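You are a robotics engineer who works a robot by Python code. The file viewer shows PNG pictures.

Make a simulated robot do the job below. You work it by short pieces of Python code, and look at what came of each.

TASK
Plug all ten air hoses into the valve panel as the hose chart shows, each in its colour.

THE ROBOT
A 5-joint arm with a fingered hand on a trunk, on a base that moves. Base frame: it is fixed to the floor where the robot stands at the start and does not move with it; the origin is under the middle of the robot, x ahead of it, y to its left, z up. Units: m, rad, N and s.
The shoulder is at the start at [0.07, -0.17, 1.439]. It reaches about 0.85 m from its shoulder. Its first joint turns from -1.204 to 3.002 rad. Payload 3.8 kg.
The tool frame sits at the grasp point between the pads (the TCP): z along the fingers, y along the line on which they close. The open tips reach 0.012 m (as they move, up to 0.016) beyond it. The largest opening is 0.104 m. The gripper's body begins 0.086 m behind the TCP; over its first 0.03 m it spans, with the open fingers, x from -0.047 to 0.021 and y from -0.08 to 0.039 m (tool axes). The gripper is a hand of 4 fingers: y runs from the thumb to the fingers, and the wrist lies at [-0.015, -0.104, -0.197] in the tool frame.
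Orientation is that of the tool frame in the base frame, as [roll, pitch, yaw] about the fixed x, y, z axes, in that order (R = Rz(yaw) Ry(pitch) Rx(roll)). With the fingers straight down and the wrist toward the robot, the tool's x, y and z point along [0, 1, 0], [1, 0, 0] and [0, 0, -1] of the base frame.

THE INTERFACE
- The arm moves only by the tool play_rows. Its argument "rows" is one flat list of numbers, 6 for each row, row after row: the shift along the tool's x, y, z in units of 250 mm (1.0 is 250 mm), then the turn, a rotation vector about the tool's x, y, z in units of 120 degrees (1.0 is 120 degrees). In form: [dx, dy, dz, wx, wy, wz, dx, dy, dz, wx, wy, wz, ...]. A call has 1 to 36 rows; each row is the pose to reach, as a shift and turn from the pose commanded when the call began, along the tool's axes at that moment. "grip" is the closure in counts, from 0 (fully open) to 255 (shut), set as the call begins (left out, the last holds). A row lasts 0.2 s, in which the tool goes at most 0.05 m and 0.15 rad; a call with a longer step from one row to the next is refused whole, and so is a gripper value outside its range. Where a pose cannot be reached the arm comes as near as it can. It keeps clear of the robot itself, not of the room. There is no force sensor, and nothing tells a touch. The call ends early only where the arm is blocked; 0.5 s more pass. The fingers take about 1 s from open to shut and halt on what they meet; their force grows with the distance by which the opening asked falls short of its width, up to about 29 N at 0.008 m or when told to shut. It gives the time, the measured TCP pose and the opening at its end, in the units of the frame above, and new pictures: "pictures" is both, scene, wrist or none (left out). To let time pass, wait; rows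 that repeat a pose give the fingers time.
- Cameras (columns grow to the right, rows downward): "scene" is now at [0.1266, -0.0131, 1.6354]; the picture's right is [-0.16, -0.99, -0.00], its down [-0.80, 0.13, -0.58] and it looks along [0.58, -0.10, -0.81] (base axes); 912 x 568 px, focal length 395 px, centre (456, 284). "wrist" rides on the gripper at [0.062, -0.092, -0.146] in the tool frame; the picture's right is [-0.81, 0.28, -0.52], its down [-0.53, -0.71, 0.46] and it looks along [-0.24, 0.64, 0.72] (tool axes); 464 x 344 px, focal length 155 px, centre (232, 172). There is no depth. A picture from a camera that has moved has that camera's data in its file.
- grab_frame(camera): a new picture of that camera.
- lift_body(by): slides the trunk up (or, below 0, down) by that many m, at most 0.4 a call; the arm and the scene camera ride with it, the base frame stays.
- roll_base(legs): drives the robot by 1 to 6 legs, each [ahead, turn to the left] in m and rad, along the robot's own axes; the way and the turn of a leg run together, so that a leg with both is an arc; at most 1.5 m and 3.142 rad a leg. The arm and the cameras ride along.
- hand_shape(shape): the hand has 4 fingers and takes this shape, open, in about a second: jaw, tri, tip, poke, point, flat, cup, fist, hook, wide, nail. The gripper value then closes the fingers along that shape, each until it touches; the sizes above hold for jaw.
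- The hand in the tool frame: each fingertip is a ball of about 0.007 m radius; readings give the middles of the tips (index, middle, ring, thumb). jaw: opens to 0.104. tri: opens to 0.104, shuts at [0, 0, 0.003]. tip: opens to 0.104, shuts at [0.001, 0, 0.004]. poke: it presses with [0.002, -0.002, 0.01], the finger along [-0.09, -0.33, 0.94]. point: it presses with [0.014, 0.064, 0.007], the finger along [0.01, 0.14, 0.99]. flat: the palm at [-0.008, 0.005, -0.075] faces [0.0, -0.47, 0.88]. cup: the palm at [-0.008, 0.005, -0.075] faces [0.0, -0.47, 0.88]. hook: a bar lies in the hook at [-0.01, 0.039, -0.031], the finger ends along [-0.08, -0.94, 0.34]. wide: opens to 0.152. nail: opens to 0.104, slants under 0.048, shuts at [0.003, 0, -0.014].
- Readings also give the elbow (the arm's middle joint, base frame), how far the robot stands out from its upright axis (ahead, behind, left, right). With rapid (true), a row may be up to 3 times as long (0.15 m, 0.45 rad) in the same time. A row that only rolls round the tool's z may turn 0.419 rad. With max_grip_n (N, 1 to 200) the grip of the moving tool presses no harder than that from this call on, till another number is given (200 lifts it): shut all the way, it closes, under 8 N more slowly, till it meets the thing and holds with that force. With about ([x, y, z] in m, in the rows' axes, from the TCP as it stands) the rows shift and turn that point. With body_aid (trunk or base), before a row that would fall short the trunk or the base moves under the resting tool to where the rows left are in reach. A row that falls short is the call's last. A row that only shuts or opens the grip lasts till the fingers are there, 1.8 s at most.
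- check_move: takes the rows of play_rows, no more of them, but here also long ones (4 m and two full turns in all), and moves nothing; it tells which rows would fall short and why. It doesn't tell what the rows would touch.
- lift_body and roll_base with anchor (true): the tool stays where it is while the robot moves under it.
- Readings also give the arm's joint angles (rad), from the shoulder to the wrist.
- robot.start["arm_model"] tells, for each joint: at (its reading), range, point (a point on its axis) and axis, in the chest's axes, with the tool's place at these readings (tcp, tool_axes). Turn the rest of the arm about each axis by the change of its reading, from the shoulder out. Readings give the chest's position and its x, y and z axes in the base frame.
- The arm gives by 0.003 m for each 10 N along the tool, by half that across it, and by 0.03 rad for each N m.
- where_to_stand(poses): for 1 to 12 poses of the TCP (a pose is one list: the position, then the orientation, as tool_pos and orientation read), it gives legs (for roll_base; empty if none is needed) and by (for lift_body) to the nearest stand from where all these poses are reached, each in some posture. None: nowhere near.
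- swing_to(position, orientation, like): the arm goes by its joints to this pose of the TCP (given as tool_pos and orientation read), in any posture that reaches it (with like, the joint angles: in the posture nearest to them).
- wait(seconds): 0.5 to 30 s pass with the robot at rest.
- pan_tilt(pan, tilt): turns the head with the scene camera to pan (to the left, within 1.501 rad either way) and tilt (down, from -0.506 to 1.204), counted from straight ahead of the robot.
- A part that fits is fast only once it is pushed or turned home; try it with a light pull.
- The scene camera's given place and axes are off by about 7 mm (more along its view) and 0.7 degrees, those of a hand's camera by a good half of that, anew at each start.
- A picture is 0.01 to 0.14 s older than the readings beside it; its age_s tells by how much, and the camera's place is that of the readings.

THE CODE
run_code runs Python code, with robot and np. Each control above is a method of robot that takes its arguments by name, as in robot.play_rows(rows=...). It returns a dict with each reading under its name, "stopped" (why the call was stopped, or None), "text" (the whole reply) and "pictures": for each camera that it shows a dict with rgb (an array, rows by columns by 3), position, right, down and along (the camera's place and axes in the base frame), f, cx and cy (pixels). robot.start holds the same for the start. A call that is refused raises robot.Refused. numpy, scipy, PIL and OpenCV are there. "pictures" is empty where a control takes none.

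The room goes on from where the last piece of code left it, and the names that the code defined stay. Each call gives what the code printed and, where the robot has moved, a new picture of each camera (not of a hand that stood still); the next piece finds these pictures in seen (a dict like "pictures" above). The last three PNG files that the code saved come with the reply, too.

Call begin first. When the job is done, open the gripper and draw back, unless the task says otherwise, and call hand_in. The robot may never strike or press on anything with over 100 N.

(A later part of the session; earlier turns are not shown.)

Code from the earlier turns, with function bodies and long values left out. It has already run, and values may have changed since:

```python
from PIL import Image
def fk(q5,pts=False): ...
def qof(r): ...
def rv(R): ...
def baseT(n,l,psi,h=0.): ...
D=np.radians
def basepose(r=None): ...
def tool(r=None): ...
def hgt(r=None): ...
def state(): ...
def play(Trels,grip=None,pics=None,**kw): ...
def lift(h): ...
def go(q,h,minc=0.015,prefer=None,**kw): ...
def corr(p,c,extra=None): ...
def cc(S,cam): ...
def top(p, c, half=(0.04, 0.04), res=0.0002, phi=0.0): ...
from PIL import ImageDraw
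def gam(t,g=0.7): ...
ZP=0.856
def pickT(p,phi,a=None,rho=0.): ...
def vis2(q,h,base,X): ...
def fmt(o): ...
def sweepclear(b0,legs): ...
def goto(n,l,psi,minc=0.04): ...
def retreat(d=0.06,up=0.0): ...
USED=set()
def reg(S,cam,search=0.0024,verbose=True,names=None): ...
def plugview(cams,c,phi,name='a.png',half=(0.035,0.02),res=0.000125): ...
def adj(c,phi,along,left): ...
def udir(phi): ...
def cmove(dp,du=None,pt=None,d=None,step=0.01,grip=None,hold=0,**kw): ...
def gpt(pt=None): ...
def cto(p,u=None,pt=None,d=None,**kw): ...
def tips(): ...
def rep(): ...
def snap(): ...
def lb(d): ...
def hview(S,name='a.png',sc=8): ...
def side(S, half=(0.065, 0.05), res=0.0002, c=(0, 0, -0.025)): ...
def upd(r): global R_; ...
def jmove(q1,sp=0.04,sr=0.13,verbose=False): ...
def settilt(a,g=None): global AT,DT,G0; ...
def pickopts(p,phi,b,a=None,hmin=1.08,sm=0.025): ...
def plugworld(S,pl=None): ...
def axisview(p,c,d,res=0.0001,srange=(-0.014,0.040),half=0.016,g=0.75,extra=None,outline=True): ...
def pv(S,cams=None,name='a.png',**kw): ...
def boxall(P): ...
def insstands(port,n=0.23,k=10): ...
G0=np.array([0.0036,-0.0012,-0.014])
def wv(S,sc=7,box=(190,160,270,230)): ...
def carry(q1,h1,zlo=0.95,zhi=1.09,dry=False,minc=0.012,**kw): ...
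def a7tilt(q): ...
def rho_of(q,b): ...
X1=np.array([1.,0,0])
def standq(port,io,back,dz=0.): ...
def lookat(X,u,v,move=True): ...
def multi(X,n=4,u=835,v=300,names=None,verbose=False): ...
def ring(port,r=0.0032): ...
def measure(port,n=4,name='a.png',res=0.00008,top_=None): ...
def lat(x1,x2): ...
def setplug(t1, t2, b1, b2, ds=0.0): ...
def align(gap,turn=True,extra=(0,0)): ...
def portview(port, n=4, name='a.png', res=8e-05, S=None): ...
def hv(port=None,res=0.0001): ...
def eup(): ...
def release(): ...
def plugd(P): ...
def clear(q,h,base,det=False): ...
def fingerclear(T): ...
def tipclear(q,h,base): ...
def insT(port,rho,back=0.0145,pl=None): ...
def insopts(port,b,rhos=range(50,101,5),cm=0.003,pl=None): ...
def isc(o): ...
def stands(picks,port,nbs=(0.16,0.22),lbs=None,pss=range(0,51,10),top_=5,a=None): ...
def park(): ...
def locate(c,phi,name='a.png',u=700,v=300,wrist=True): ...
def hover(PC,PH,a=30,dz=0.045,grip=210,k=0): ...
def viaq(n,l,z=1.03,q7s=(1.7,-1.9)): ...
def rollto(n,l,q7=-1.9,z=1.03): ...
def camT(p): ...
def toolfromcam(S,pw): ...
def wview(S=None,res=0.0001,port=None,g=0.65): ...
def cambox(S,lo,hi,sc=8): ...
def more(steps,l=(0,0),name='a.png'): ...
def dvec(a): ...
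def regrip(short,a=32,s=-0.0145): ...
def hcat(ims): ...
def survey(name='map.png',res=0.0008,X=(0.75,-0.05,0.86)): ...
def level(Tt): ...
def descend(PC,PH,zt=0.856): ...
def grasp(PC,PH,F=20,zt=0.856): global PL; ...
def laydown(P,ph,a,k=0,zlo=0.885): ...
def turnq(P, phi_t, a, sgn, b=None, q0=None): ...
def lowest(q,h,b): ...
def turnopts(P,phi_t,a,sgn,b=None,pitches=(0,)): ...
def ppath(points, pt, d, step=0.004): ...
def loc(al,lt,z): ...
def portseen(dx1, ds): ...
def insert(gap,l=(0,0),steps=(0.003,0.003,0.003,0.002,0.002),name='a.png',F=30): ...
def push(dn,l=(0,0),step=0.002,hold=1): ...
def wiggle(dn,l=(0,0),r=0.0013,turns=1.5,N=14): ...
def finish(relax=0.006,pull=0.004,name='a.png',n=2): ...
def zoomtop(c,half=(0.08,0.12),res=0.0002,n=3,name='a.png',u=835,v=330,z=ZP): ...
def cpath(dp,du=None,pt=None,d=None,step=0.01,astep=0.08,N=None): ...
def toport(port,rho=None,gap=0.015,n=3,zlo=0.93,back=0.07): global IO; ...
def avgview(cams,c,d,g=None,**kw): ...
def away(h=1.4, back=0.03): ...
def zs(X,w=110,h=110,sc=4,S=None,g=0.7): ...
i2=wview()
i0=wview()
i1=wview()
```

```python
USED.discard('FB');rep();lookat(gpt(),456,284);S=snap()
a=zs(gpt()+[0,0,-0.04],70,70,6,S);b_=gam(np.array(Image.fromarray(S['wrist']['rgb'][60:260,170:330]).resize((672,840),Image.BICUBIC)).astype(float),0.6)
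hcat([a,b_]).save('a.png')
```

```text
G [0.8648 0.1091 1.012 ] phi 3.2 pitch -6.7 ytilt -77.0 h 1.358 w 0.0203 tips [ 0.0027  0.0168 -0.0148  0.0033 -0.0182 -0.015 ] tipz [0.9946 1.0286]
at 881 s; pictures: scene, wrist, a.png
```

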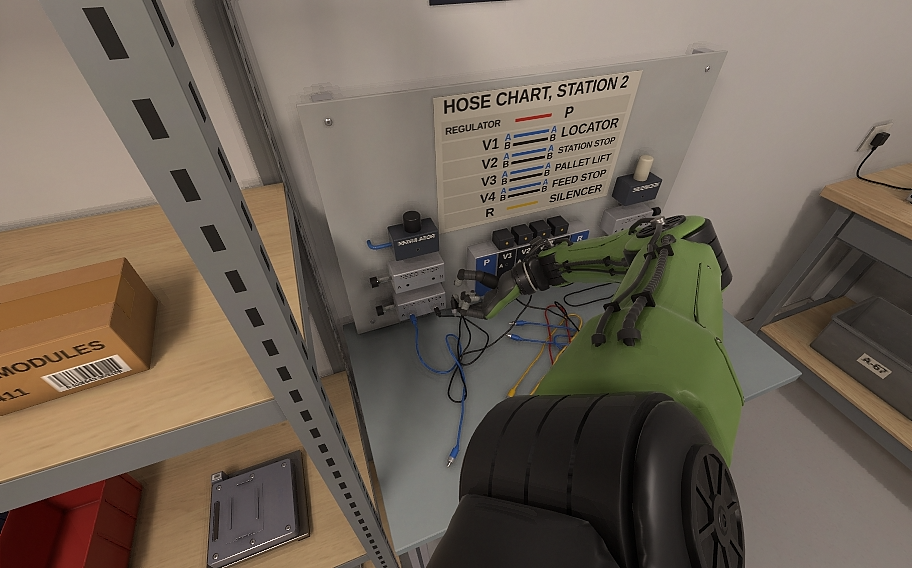

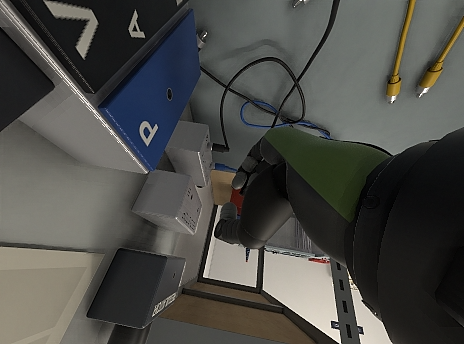

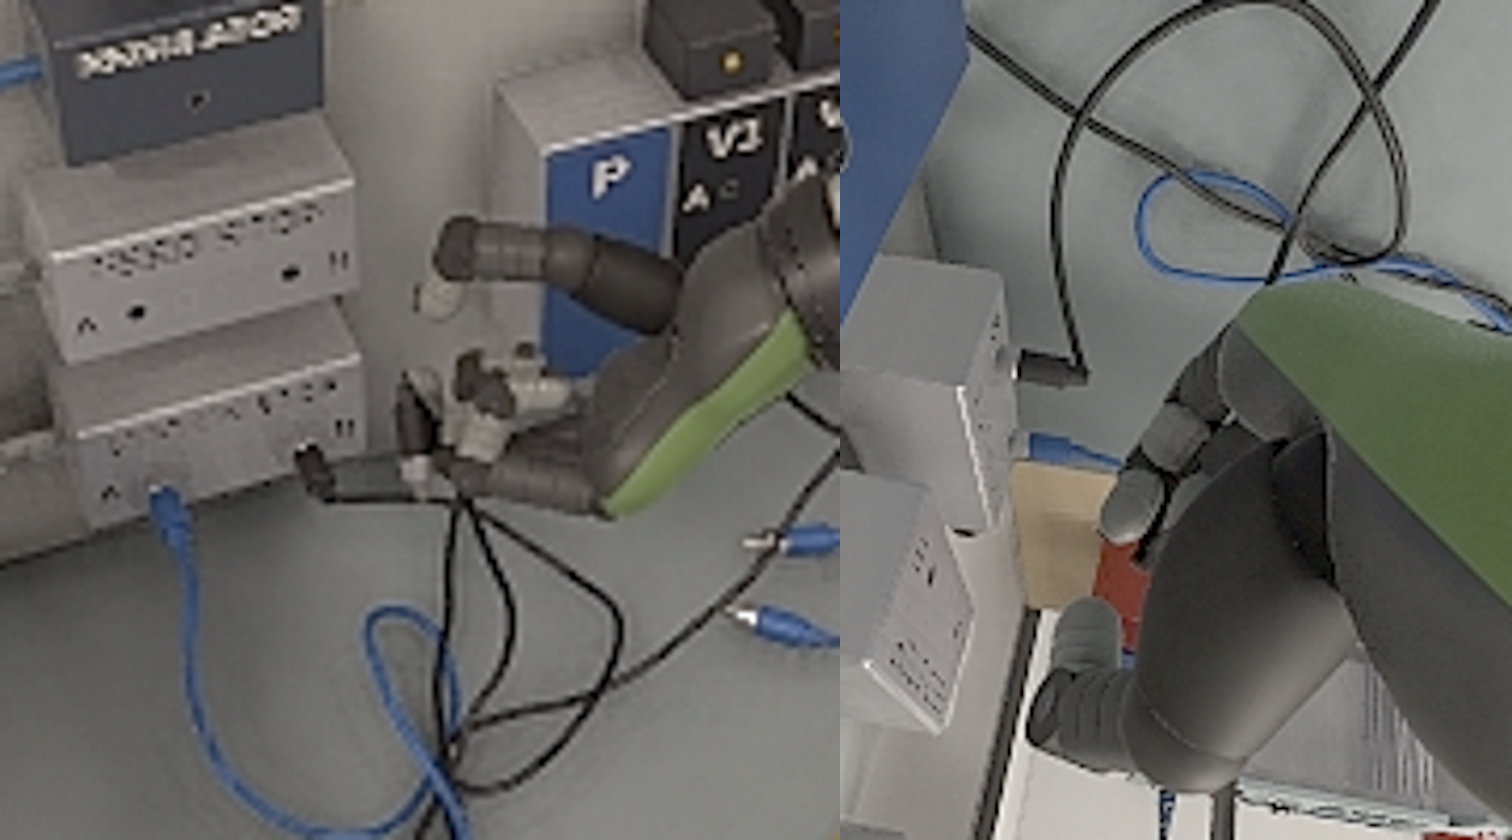

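```python
b=basepose();q0=qof(R_);h=hgt()
best=None
for q1 in np.arange(-1.1,-0.4,0.1):
  for q2 in np.arange(1.0,2.2,0.1):
    for q4 in np.arange(1.2,2.3,0.1):
      for q6 in np.arange(0.0,0.9,0.15):
        q=np.array([q1,q2,q4,q6,q0[4]]);T=baseT(*b,0)@fk(q);G=(T@np.r_[G0,1])[:3];hh=0.93-G[2]
        if not 1.1<hh<1.45: continue
        R0=tool()[:3,:3];sc=np.linalg.norm(G[:2]-[0.68,0.17])+0.05*np.linalg.norm(rv(R0.T@T[:3,:3]))
        if best is None or sc<best[0]: best=(sc,q,hh,G,np.degrees(np.linalg.norm(rv(R0.T@T[:3,:3]))))
print(best,clear(best[1],best[2],b,True),tipclear(best[1],best[2],b))
print(carry(best[1],best[2]+0.03,zlo=0.95,zhi=1.04,sp=0.02,sr=0.08));rep()
lookat(gpt(),456,330);S=snap();Image.fromarray(zs(gpt()+[0.04,0,-0.04],90,90,5,S)).save('a.png')
```

```text
(np.float64(0.026889589056173814), array([-1.   ,  1.1  ,  1.7  ,  0.3  , -1.883]), np.float64(1.4040224442348739), array([ 0.6743,  0.1749, -0.474 ]), np.float64(22.163323647101624)) (0.0633, 'table', 6) 0.035321161062963465
True
G [0.6752 0.1753 0.9579] phi -9.9 pitch -24.3 ytilt -65.3 h 1.431 w 0.0209 tips [ 0.0024  0.0175 -0.0136  0.0033 -0.0182 -0.015 ] tipz [0.9413 0.9736]
at 890 s; pictures: scene, wrist, a.png
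```

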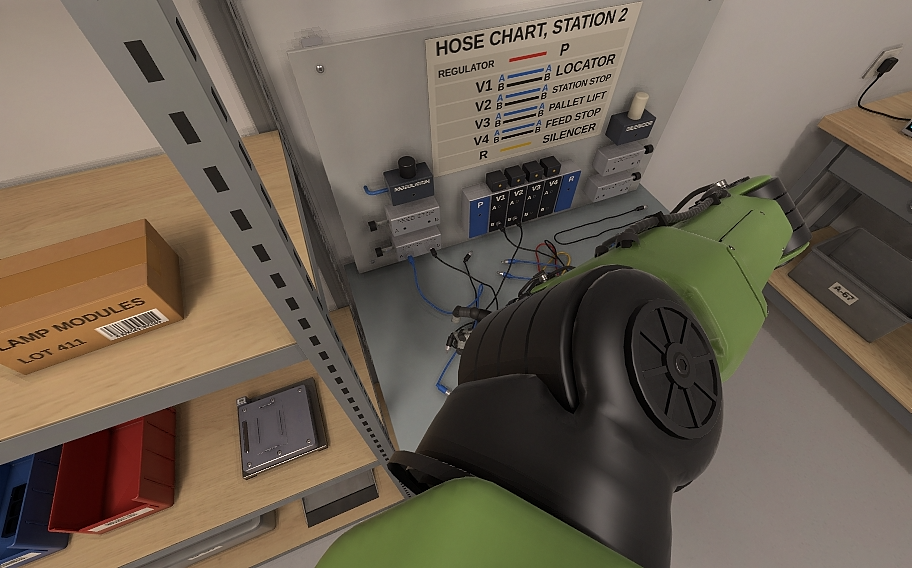

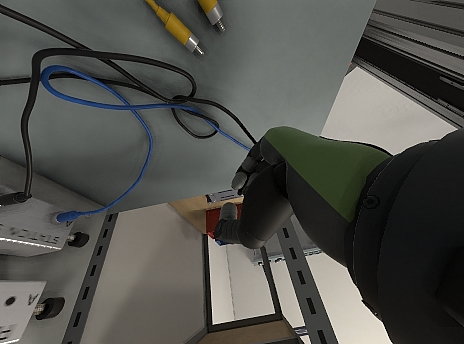

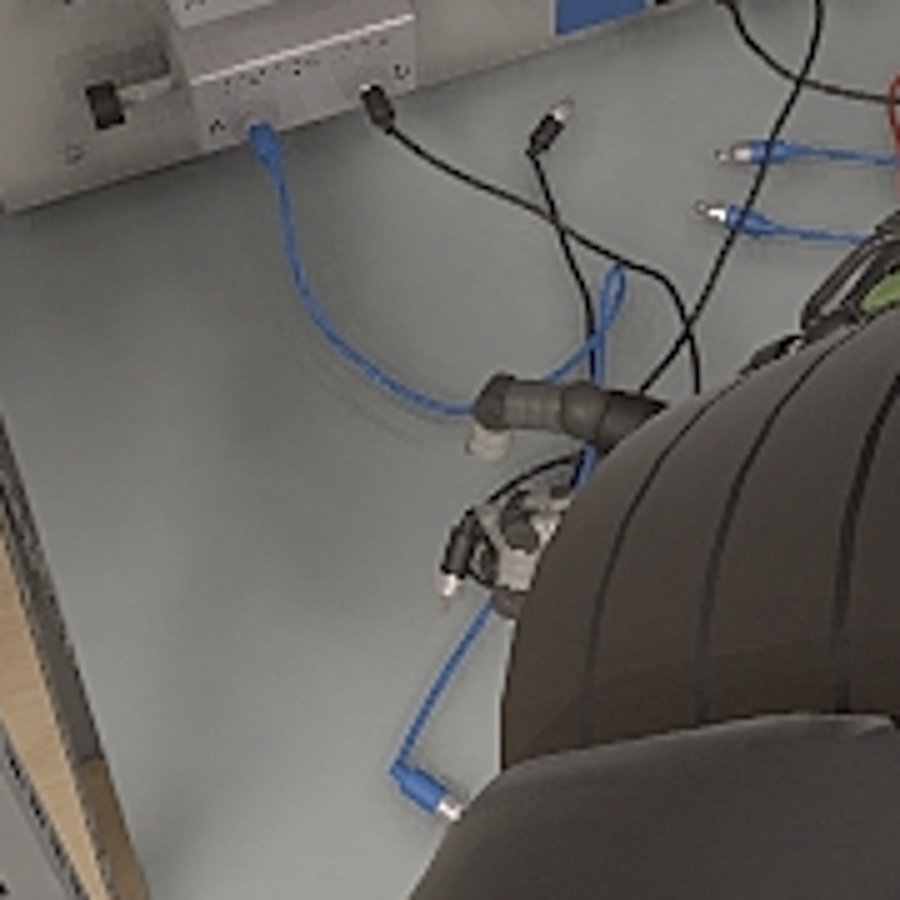

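```python
lb(-0.015);play([np.eye(4)]*2,grip=60);rep();S=snap();Image.fromarray(zs(gpt()+[0.04,0,-0.04],90,90,5,S)).save('a.png')
```

```text
G [0.6758 0.1756 0.9431] phi -9.7 pitch -24.5 ytilt -65.1 h 1.417 w 0.0817 tips [ 0.0002  0.0469  0.0039 -0.0002 -0.0477  0.0025] tipz [0.8982 0.9844]
at 892 s; pictures: scene, wrist, a.png
```

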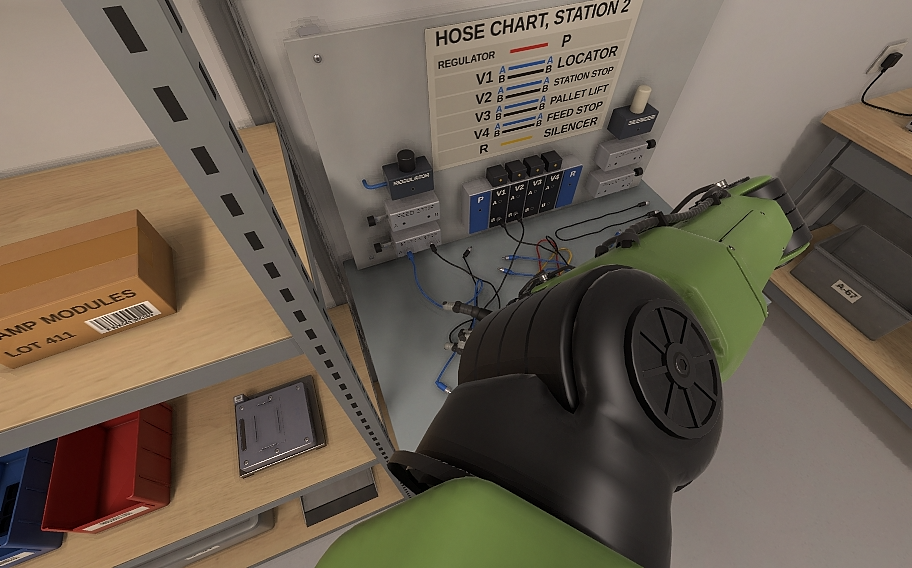

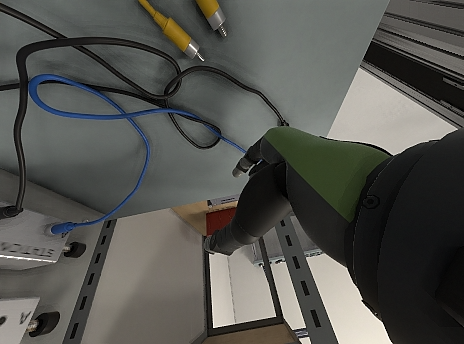

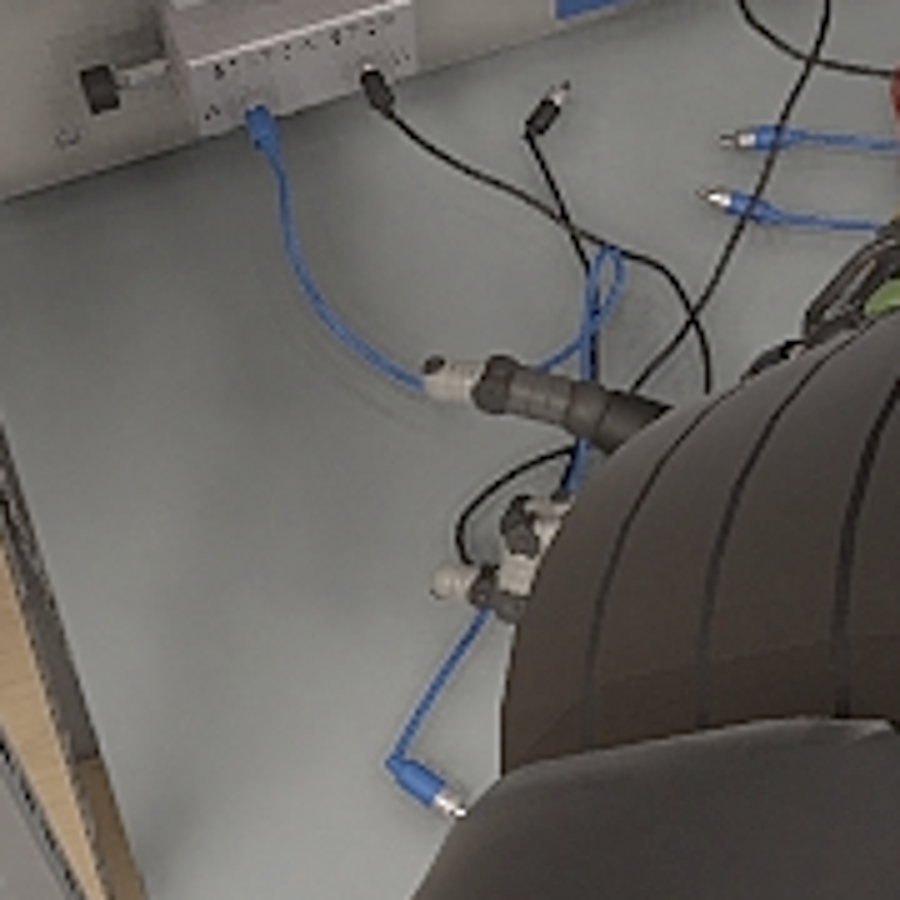

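```python
lift(1.48);play([np.eye(4)],grip=210)
q=np.array([-0.18,0.9,1.6,0.3,-1.9]);print(clear(q,1.48,basepose(),True),(baseT(*basepose(),1.48)@fk(q))[:3,3]);print(go(q,1.48));rep()
zoomtop((0.71,0.13),half=(0.2,0.17),res=0.00036,u=456,v=330)
```

```text
(0.046, 'shelf', 6) [0.9015 0.3507 1.2371]
no clear plan [('0', 0.012, np.float64(1.004), np.float64(1.237)), ('1', 0.012, np.float64(1.019), np.float64(1.238)), ('.5', 0.012, np.float64(1.011), np.float64(1.237)), ('h', 0.012, np.float64(1.004), np.float64(1.237)), ('3', 0.012, np.float64(1.009), np.float64(1.237)), ('3b', 0.012, np.float64(1.004), np.float64(1.237))]
False
G [0.6758 0.1753 1.0064] phi -10.1 pitch -24.6 ytilt -65.0 h 1.480 w 0.0176 tips [ 0.0032  0.0157 -0.0128  0.0031 -0.016  -0.0155] tipz [0.9911 1.0202]
at 899 s; pictures: scene, wrist, a.png
```

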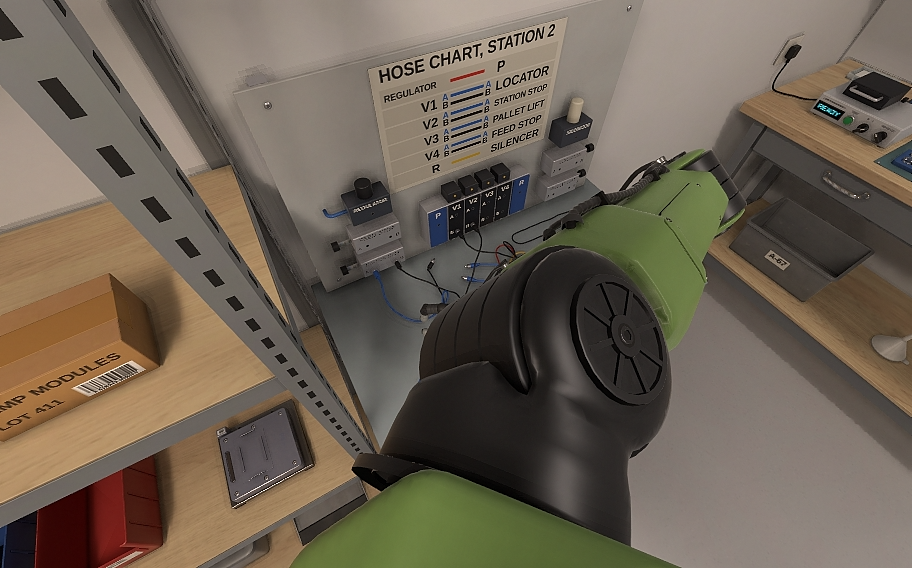

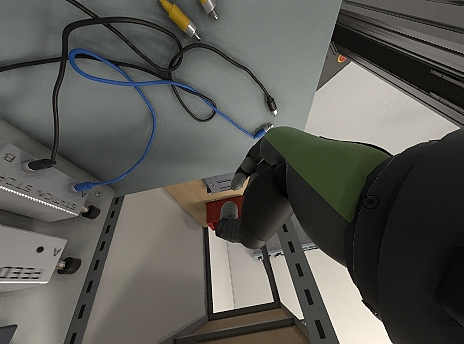

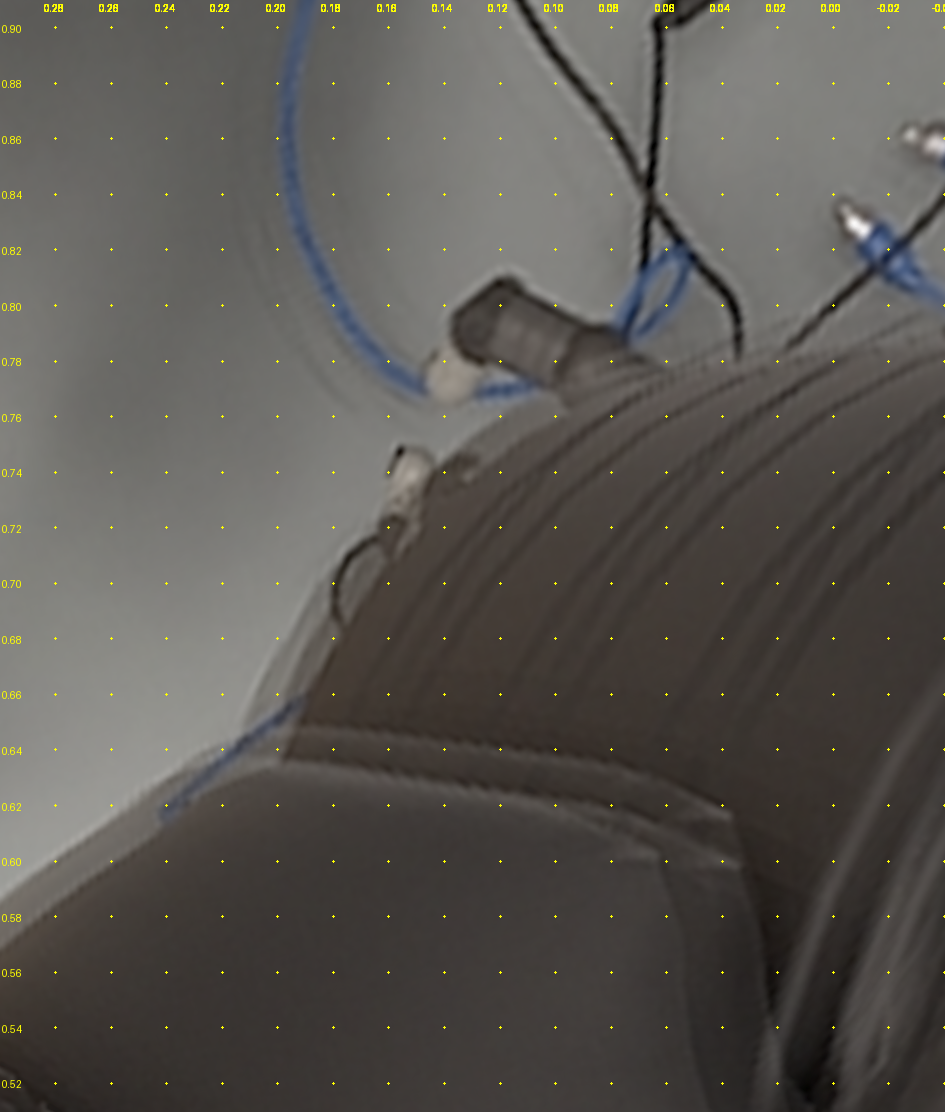

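```python
def wtop(c,half=(0.2,0.17),res=0.00036,name='a.png',z=0.853,p=None,g=0.6):
    p=p or cc(snap(),'wrist');X=np.array([c[0],c[1],z]);im=Image.fromarray(gam(top(p,X,half,res).astype(float),g));d=ImageDraw.Draw(im)
    for a in np.arange(np.ceil((c[0]-half[0])*50)/50,c[0]+half[0],0.02):
        y=(c[0]+half[0]-a)/res;d.text((2,y-5),'%.2f'%a,fill=(255,255,0))
        for b_ in np.arange(np.ceil((c[1]-half[1])*50)/50,c[1]+half[1],0.02):
            x=(c[1]+half[1]-b_)/res;d.ellipse([x-1,y-1,x+1,y+1],fill=(255,255,0));d.text((x-12,2),'%.2f'%b_,fill=(255,255,0))
    if name: im.save(name)
    return np.array(im)
wtop((0.73,0.15),half=(0.2,0.16),res=0.00036)
```

```text
at 899 s; pictures: a.png
```

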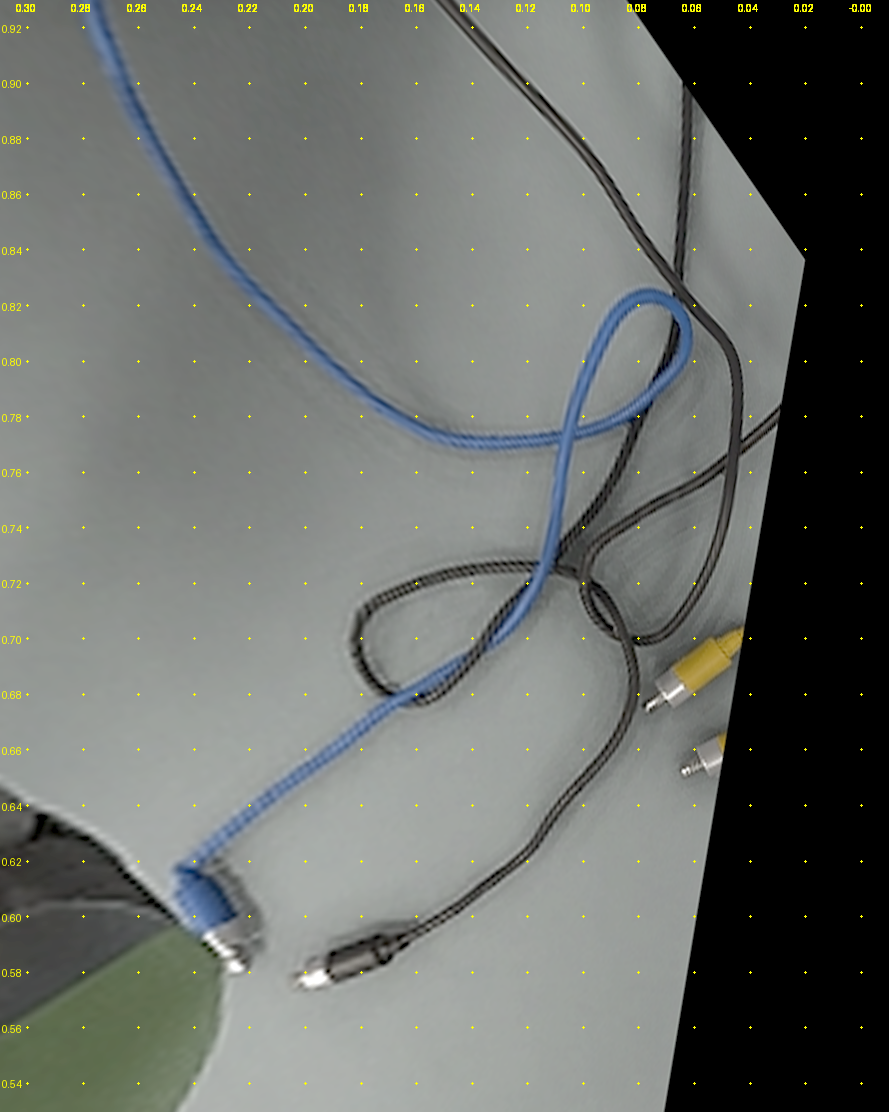

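```python
def release():
    play([np.eye(4)],grip=140);cmove(-0.018*X1+0.008*eup(),step=0.005);cmove(-0.015*X1+0.022*eup(),step=0.008)
PC=np.array([0.5845,0.181,ZP]);PH=112;b=basepose()
for ps in (10,15,20,25,30,35):
    bb=(b[0],b[1],D(ps));print(ps,[fmt(o) for o in pickopts(PC,D(PH),bb)],[(o['rho'],round(o['h'],2),round(o['s'],3)) for o in insopts('FB',bb,range(60,101,10))])
```

```text
10 ['q=[-0.79  1.81  2.35 -0.22  2.  ] h=1.158 c=0.042 m=0.16 s=0.081'] []
15 ['q=[-0.88  1.61  2.27 -0.21  1.84] h=1.205 c=0.042 m=0.24 s=0.086'] []
20 ['q=[-0.93  1.43  2.18 -0.17  1.72] h=1.246 c=0.042 m=0.219 s=0.09'] [(60, np.float64(1.26), np.float64(0.09)), (70, np.float64(1.19), np.float64(0.075))]
25 ['q=[-0.96  1.26  2.08 -0.12  1.62] h=1.283 c=0.042 m=0.188 s=0.092'] [(60, np.float64(1.31), np.float64(0.097)), (70, np.float64(1.26), np.float64(0.091)), (80, np.float64(1.21), np.float64(0.083)), (90, np.float64(1.15), np.float64(0.068))]
30 ['q=[-0.98  1.12  1.97 -0.05  1.54] h=1.319 c=0.042 m=0.175 s=0.093'] [(60, np.float64(1.35), np.float64(0.099)), (70, np.float64(1.31), np.float64(0.097)), (80, np.float64(1.27), np.float64(0.094)), (90, np.float64(1.23), np.float64(0.091))]
35 ['q=[-0.97  0.98  1.85  0.03  1.47] h=1.353 c=0.042 m=0.178 s=0.092'] [(60, np.float64(1.38), np.float64(0.101)), (70, np.float64(1.35), np.float64(0.099)), (80, np.float64(1.32), np.float64(0.098)), (90, np.float64(1.29), np.float64(0.099)), (100, np.float64(1.26), np.float64(0.1))]
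at 899 s; pictures: none, as the robot has not moved
```

```python
goto(b[0],b[1],20);rollto(0.62,0.15,q7=1.7,z=1.03);rep()
o=pickopts(PC,D(PH),basepose())[0];print(carry(o['q'],o['h']+0.12,zlo=0.95,zhi=1.12))
locate(PC,PH,'a.png',u=456,v=420)
```

```text
t=900 base n 0.203 l 0.314 psi 20.1 h 1.482 q [-0.997  1.096  1.696  0.3   -1.885] tcp [0.6086 0.0326 1.0035] w 0.0173 out [0.287, 0.272, 0.309, 0.551]
via [-1.05  2.1   2.2  -0.3   0.  ] h 1.41 [0.6448 0.1662 1.03  ] tilt 26
G [0.6091 0.1687 1.0222] phi 145.1 pitch -23.7 ytilt -11.7 h 1.410 w 0.0173 tips [ 0.0032  0.0157 -0.0128  0.0018 -0.0171 -0.0153] tipz [1.0176 1.0266]
True
at 916 s; pictures: scene, wrist, a.png
```

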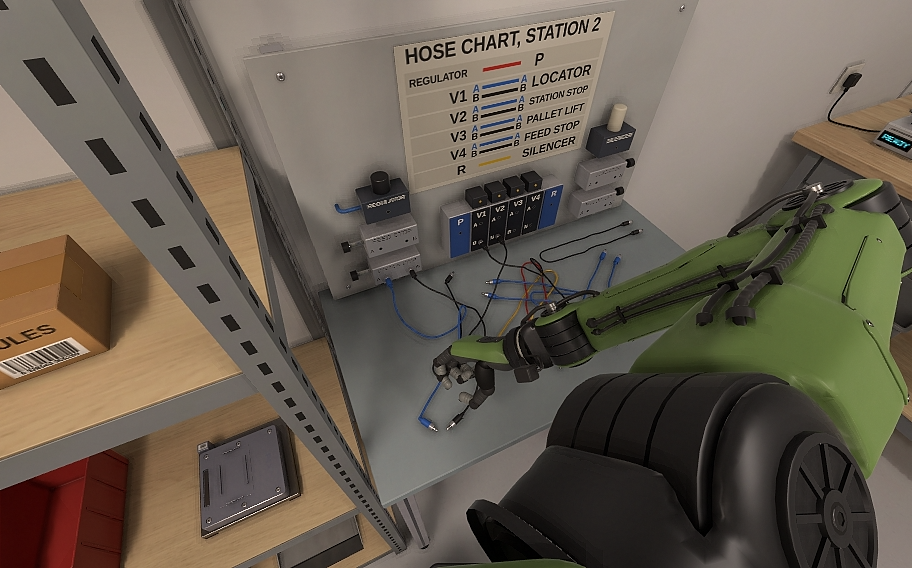

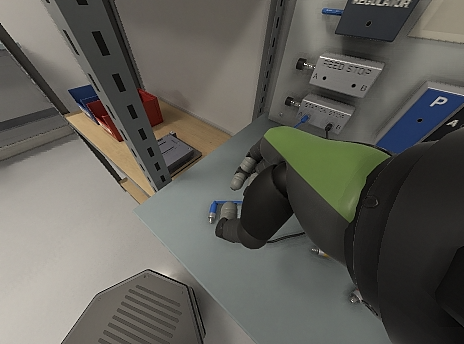

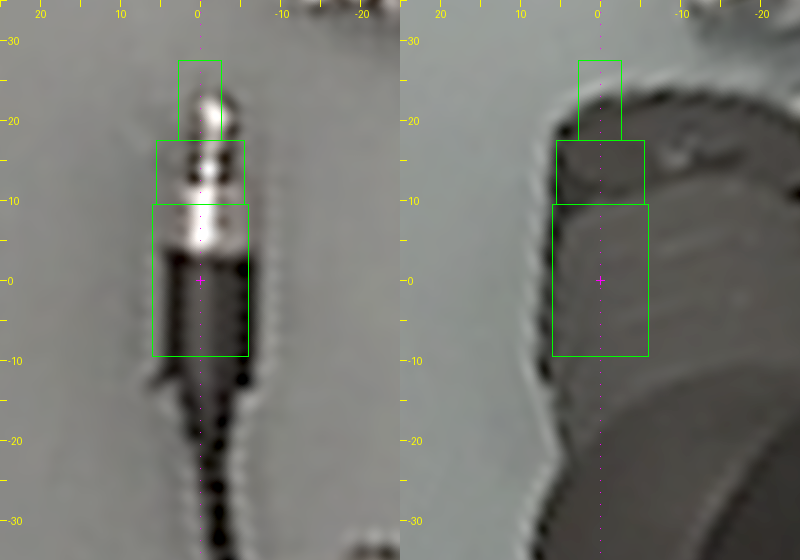

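```python
PC=adj(PC,PH,-5.5,-1.3);hover(PC,PH);ok=grasp(PC,PH);print(ok)
if ok:
    lb(0.08);i0=zs((0.72,0.13,0.88),80,90);lift(1.48);rep();i1=zs((0.72,0.13,0.88),80,90);hcat([i0,i1]).save('b.png')
```

```text
q=[-0.93  1.43  2.16 -0.15  1.72] h=1.251 c=0.044 m=0.22 s=0.091
G [0.5885 0.1768 0.8572] phi 111.7 pitch 0.2 ytilt -0.3 h 1.247 w 0.0180 tips [ 0.0029  0.0151 -0.0148  0.0027 -0.0166 -0.0156] tipz [0.8575 0.8582]
G [0.5882 0.178  0.8586] phi 111.7 pitch 0.1 ytilt -0.3 h 1.248 w 0.0103 tips [ 0.0027  0.0115 -0.0134  0.0033 -0.0123 -0.015 ] tipz [0.8576 0.8594]
G [0.5866 0.1763 0.8876] phi 111.6 pitch 0.1 ytilt -0.5 h 1.281 w 0.0060 tips [ 0.003   0.0088 -0.0132  0.0021 -0.0122 -0.015 ] tipz [0.8866 0.8878]
True
G [0.5884 0.1764 1.0867] phi 111.6 pitch 0.2 ytilt -0.6 h 1.480 w 0.0060 tips [ 0.003   0.0088 -0.0132  0.0035 -0.0122 -0.0148] tipz [1.0856 1.0875]
at 928 s; pictures: scene, wrist, a.png, b.png
```

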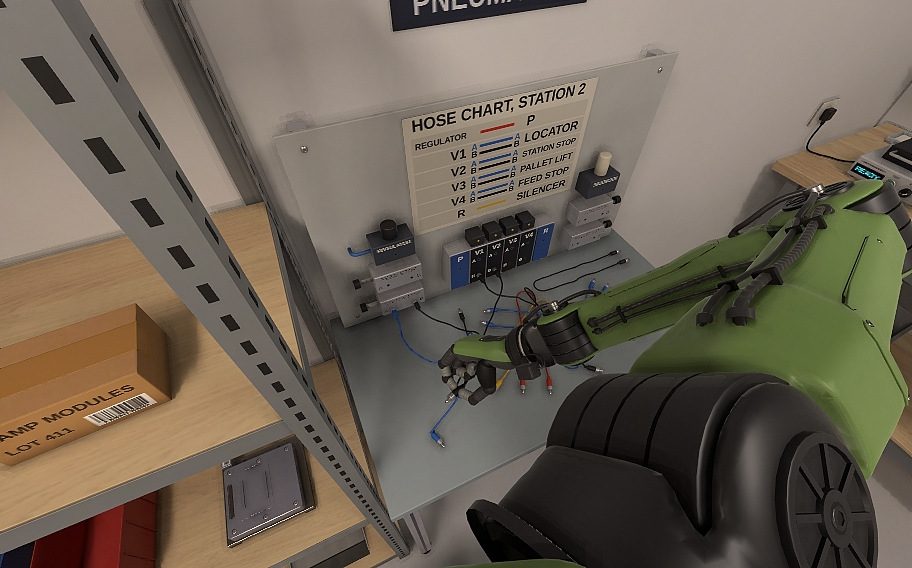

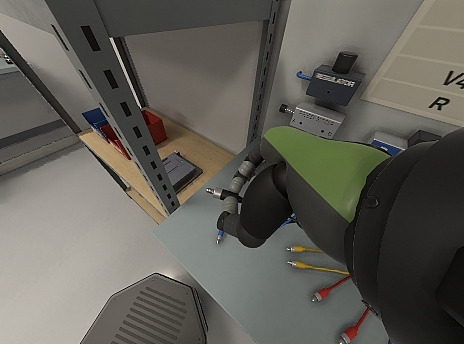

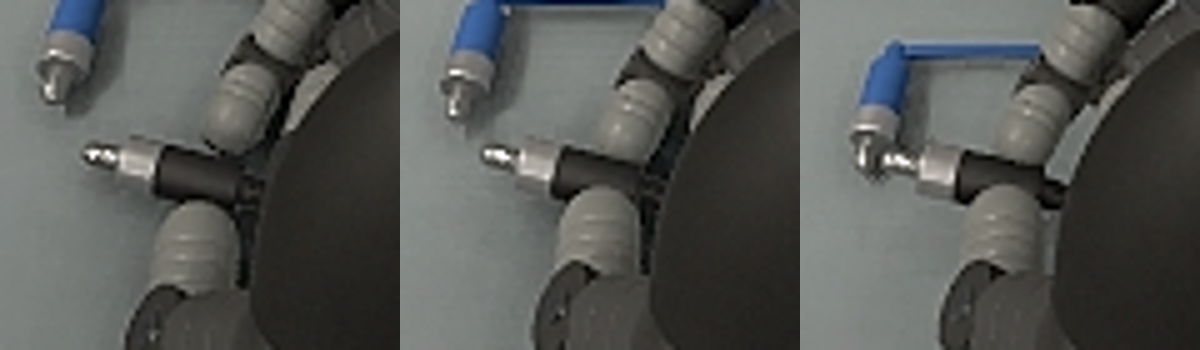

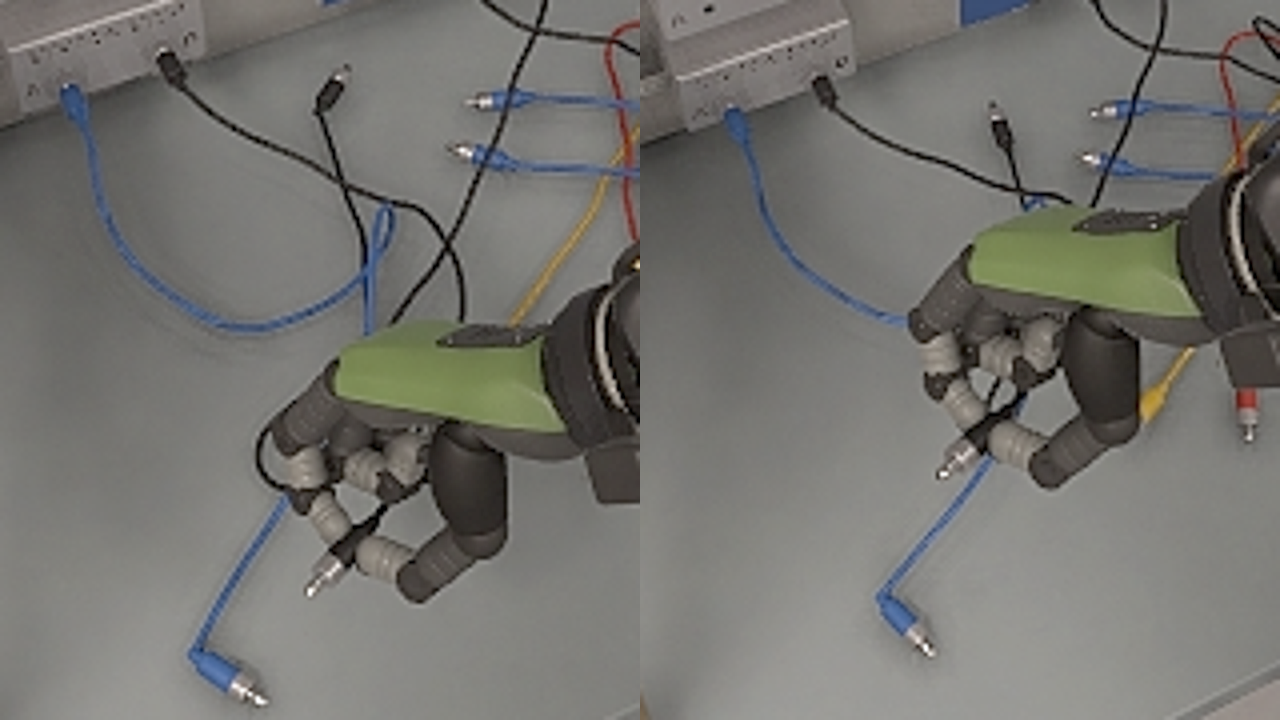

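```python
upd(robot.roll_base(legs=[[-0.10,0]]));state();rep();lookat((0.72,0.13,0.88),456,300);Image.fromarray(zs((0.74,0.11,0.88),100,90,5)).save('a.png')
```

```text
t=930 base n 0.108 l 0.280 psi 20.1 h 1.480 q [-0.934  1.431  2.164 -0.161  1.733] tcp [0.4916 0.1447 1.0741] w 0.0063 out [0.37, 0.272, 0.309, 0.578]
G [0.492  0.1406 1.088 ] phi 111.6 pitch 0.2 ytilt -0.6 h 1.480 w 0.0063 tips [ 0.0024  0.0098 -0.0142  0.0035 -0.0122 -0.0148] tipz [1.0875 1.0888]
at 932 s; pictures: scene, wrist, a.png
```

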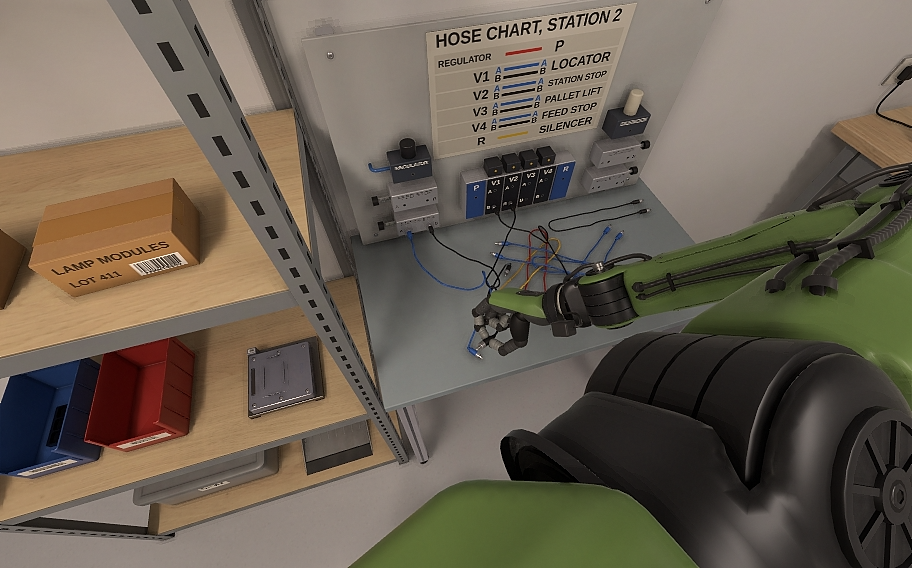

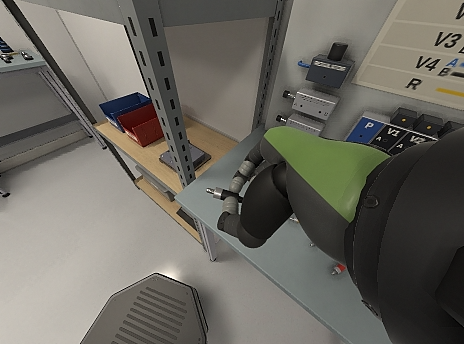

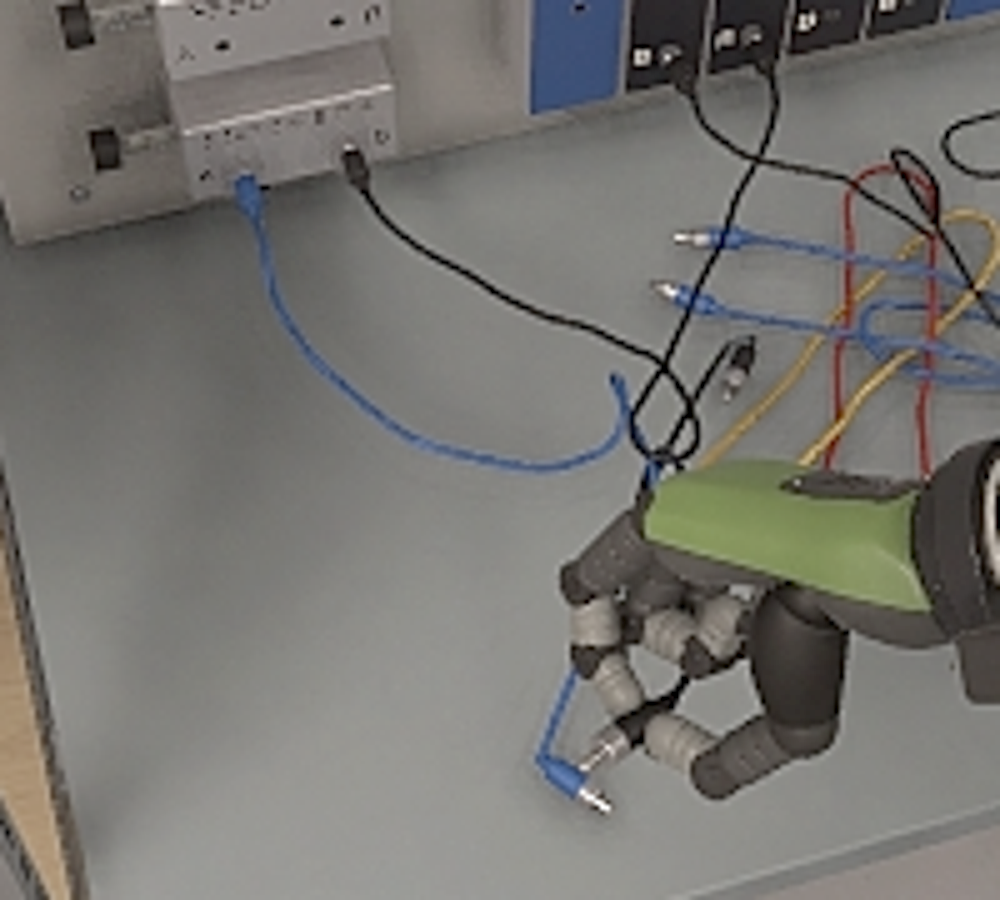

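```python
upd(robot.roll_base(legs=[[-0.08,0]]));state();rep();lookat((0.70,0.1,0.88),456,300);Image.fromarray(zs((0.72,0.09,0.88),90,80,5)).save('a.png')
```

```text
t=933 base n 0.035 l 0.253 psi 20.1 h 1.481 q [-0.934  1.433  2.164 -0.161  1.733] tcp [0.4182 0.1191 1.0727] w 0.0066 out [0.37, 0.272, 0.309, 0.578]
G [0.4187 0.115  1.0866] phi 111.6 pitch 0.2 ytilt -0.6 h 1.481 w 0.0066 tips [ 0.0031  0.0103 -0.0147  0.0035 -0.0122 -0.0148] tipz [1.0869 1.0874]
at 934 s; pictures: scene, wrist, a.png
```

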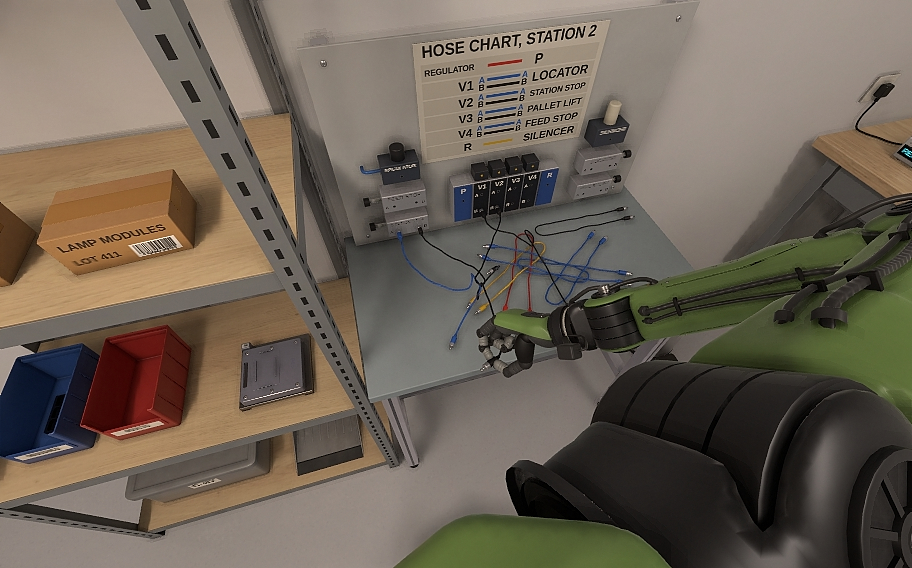

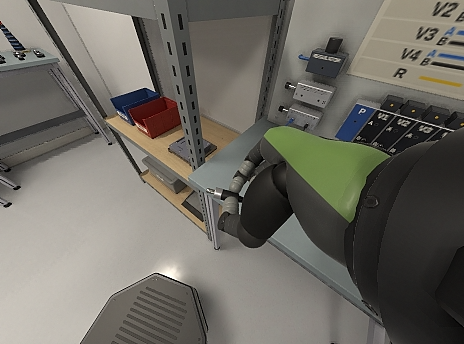

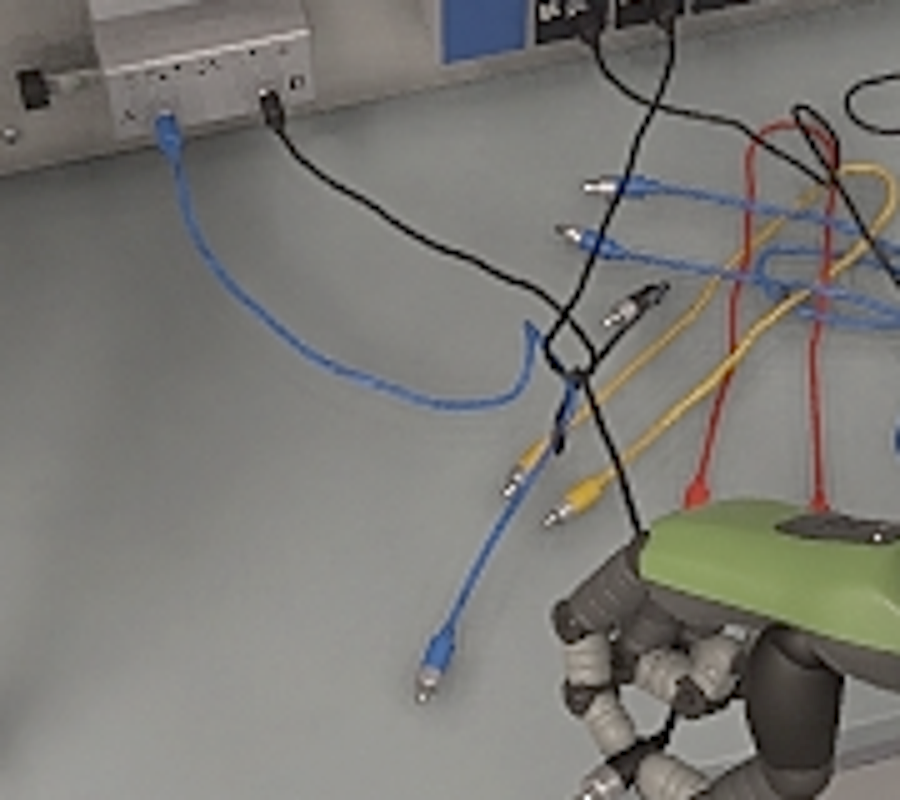

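```python
ims=[]
for k in range(2):
    upd(robot.roll_base(legs=[[-0.03,0]]));ims.append(zs((0.72,0.09,0.88),65,70,5))
state();hcat(ims).save('a.png')
```

```text
t=938 base n -0.021 l 0.231 psi 20.1 h 1.480 q [-0.934  1.435  2.164 -0.159  1.735] tcp [0.3628 0.0974 1.0732] w 0.0058 out [0.37, 0.272, 0.309, 0.579]
at 938 s; pictures: scene, wrist, a.png
```

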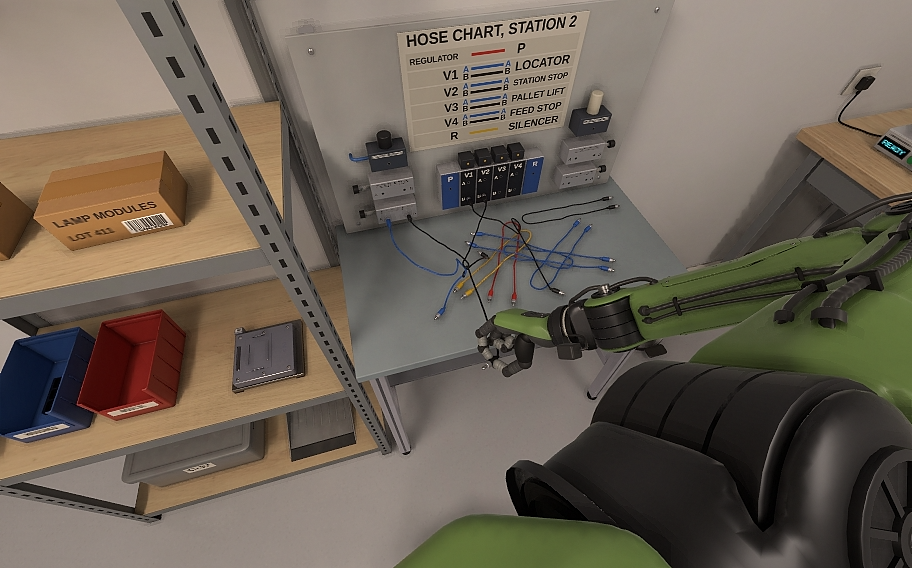

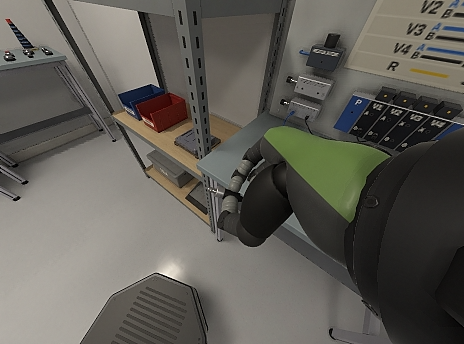

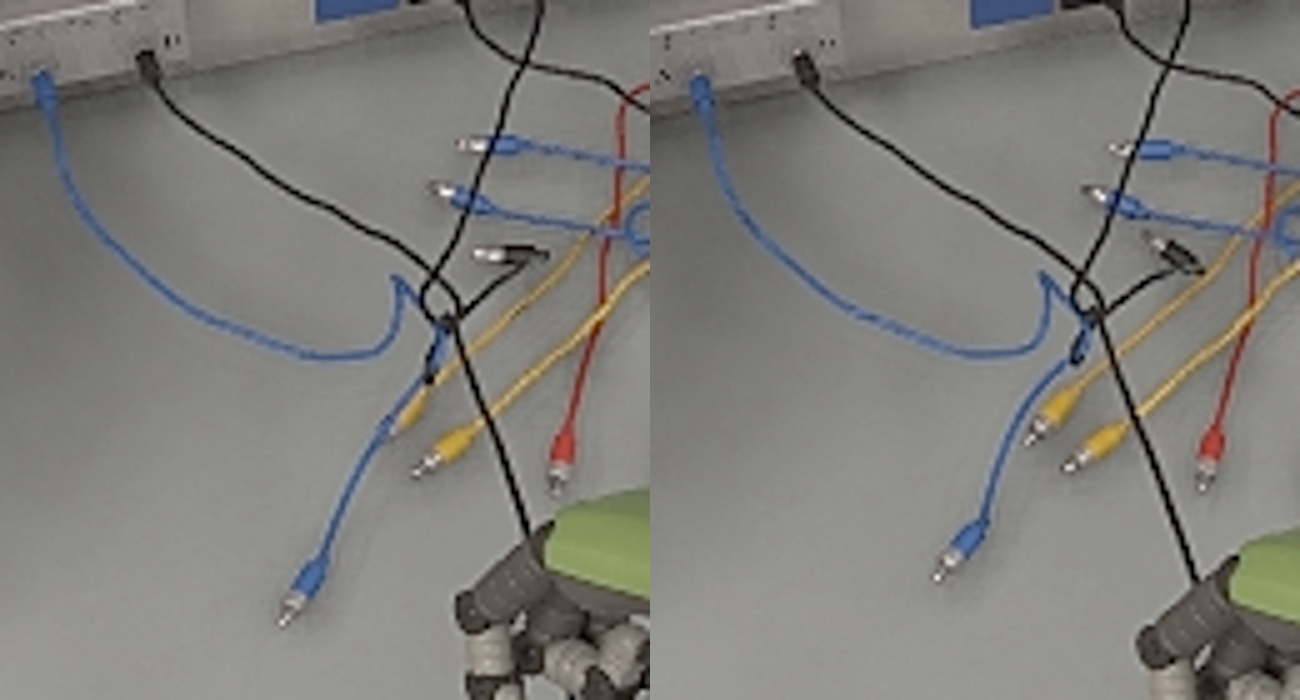

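```python
upd(robot.roll_base(legs=[[0.235,0]]));state();rep()
rollto(0.72,0.17,q7=-1.9,z=1.04);rep();S=snap();wtop((0.73,0.12),half=(0.2,0.2),res=0.0004)
```

```text
t=942 base n 0.194 l 0.311 psi 19.8 h 1.481 q [-0.934  1.433  2.162 -0.159  1.733] tcp [0.5786 0.1757 1.0744] w 0.0065 out [0.368, 0.272, 0.309, 0.578]
G [0.5789 0.1716 1.0883] phi 111.2 pitch 0.1 ytilt -0.4 h 1.481 w 0.0065 tips [ 0.0036  0.0091 -0.0152  0.0028 -0.0122 -0.0154] tipz [1.0893 1.0892]
via [-1.05  2.3   2.   -0.1   0.  ] h 1.41 [0.7005 0.1607 1.04  ] tilt 22
G [0.7152 0.189  1.0522] phi 17.8 pitch -8.0 ytilt -56.1 h 1.413 w 0.0059 tips [ 0.0033  0.0093 -0.0143  0.0036 -0.0117 -0.0157] tipz [1.0436 1.0618]
at 952 s; pictures: scene, wrist, a.png
```

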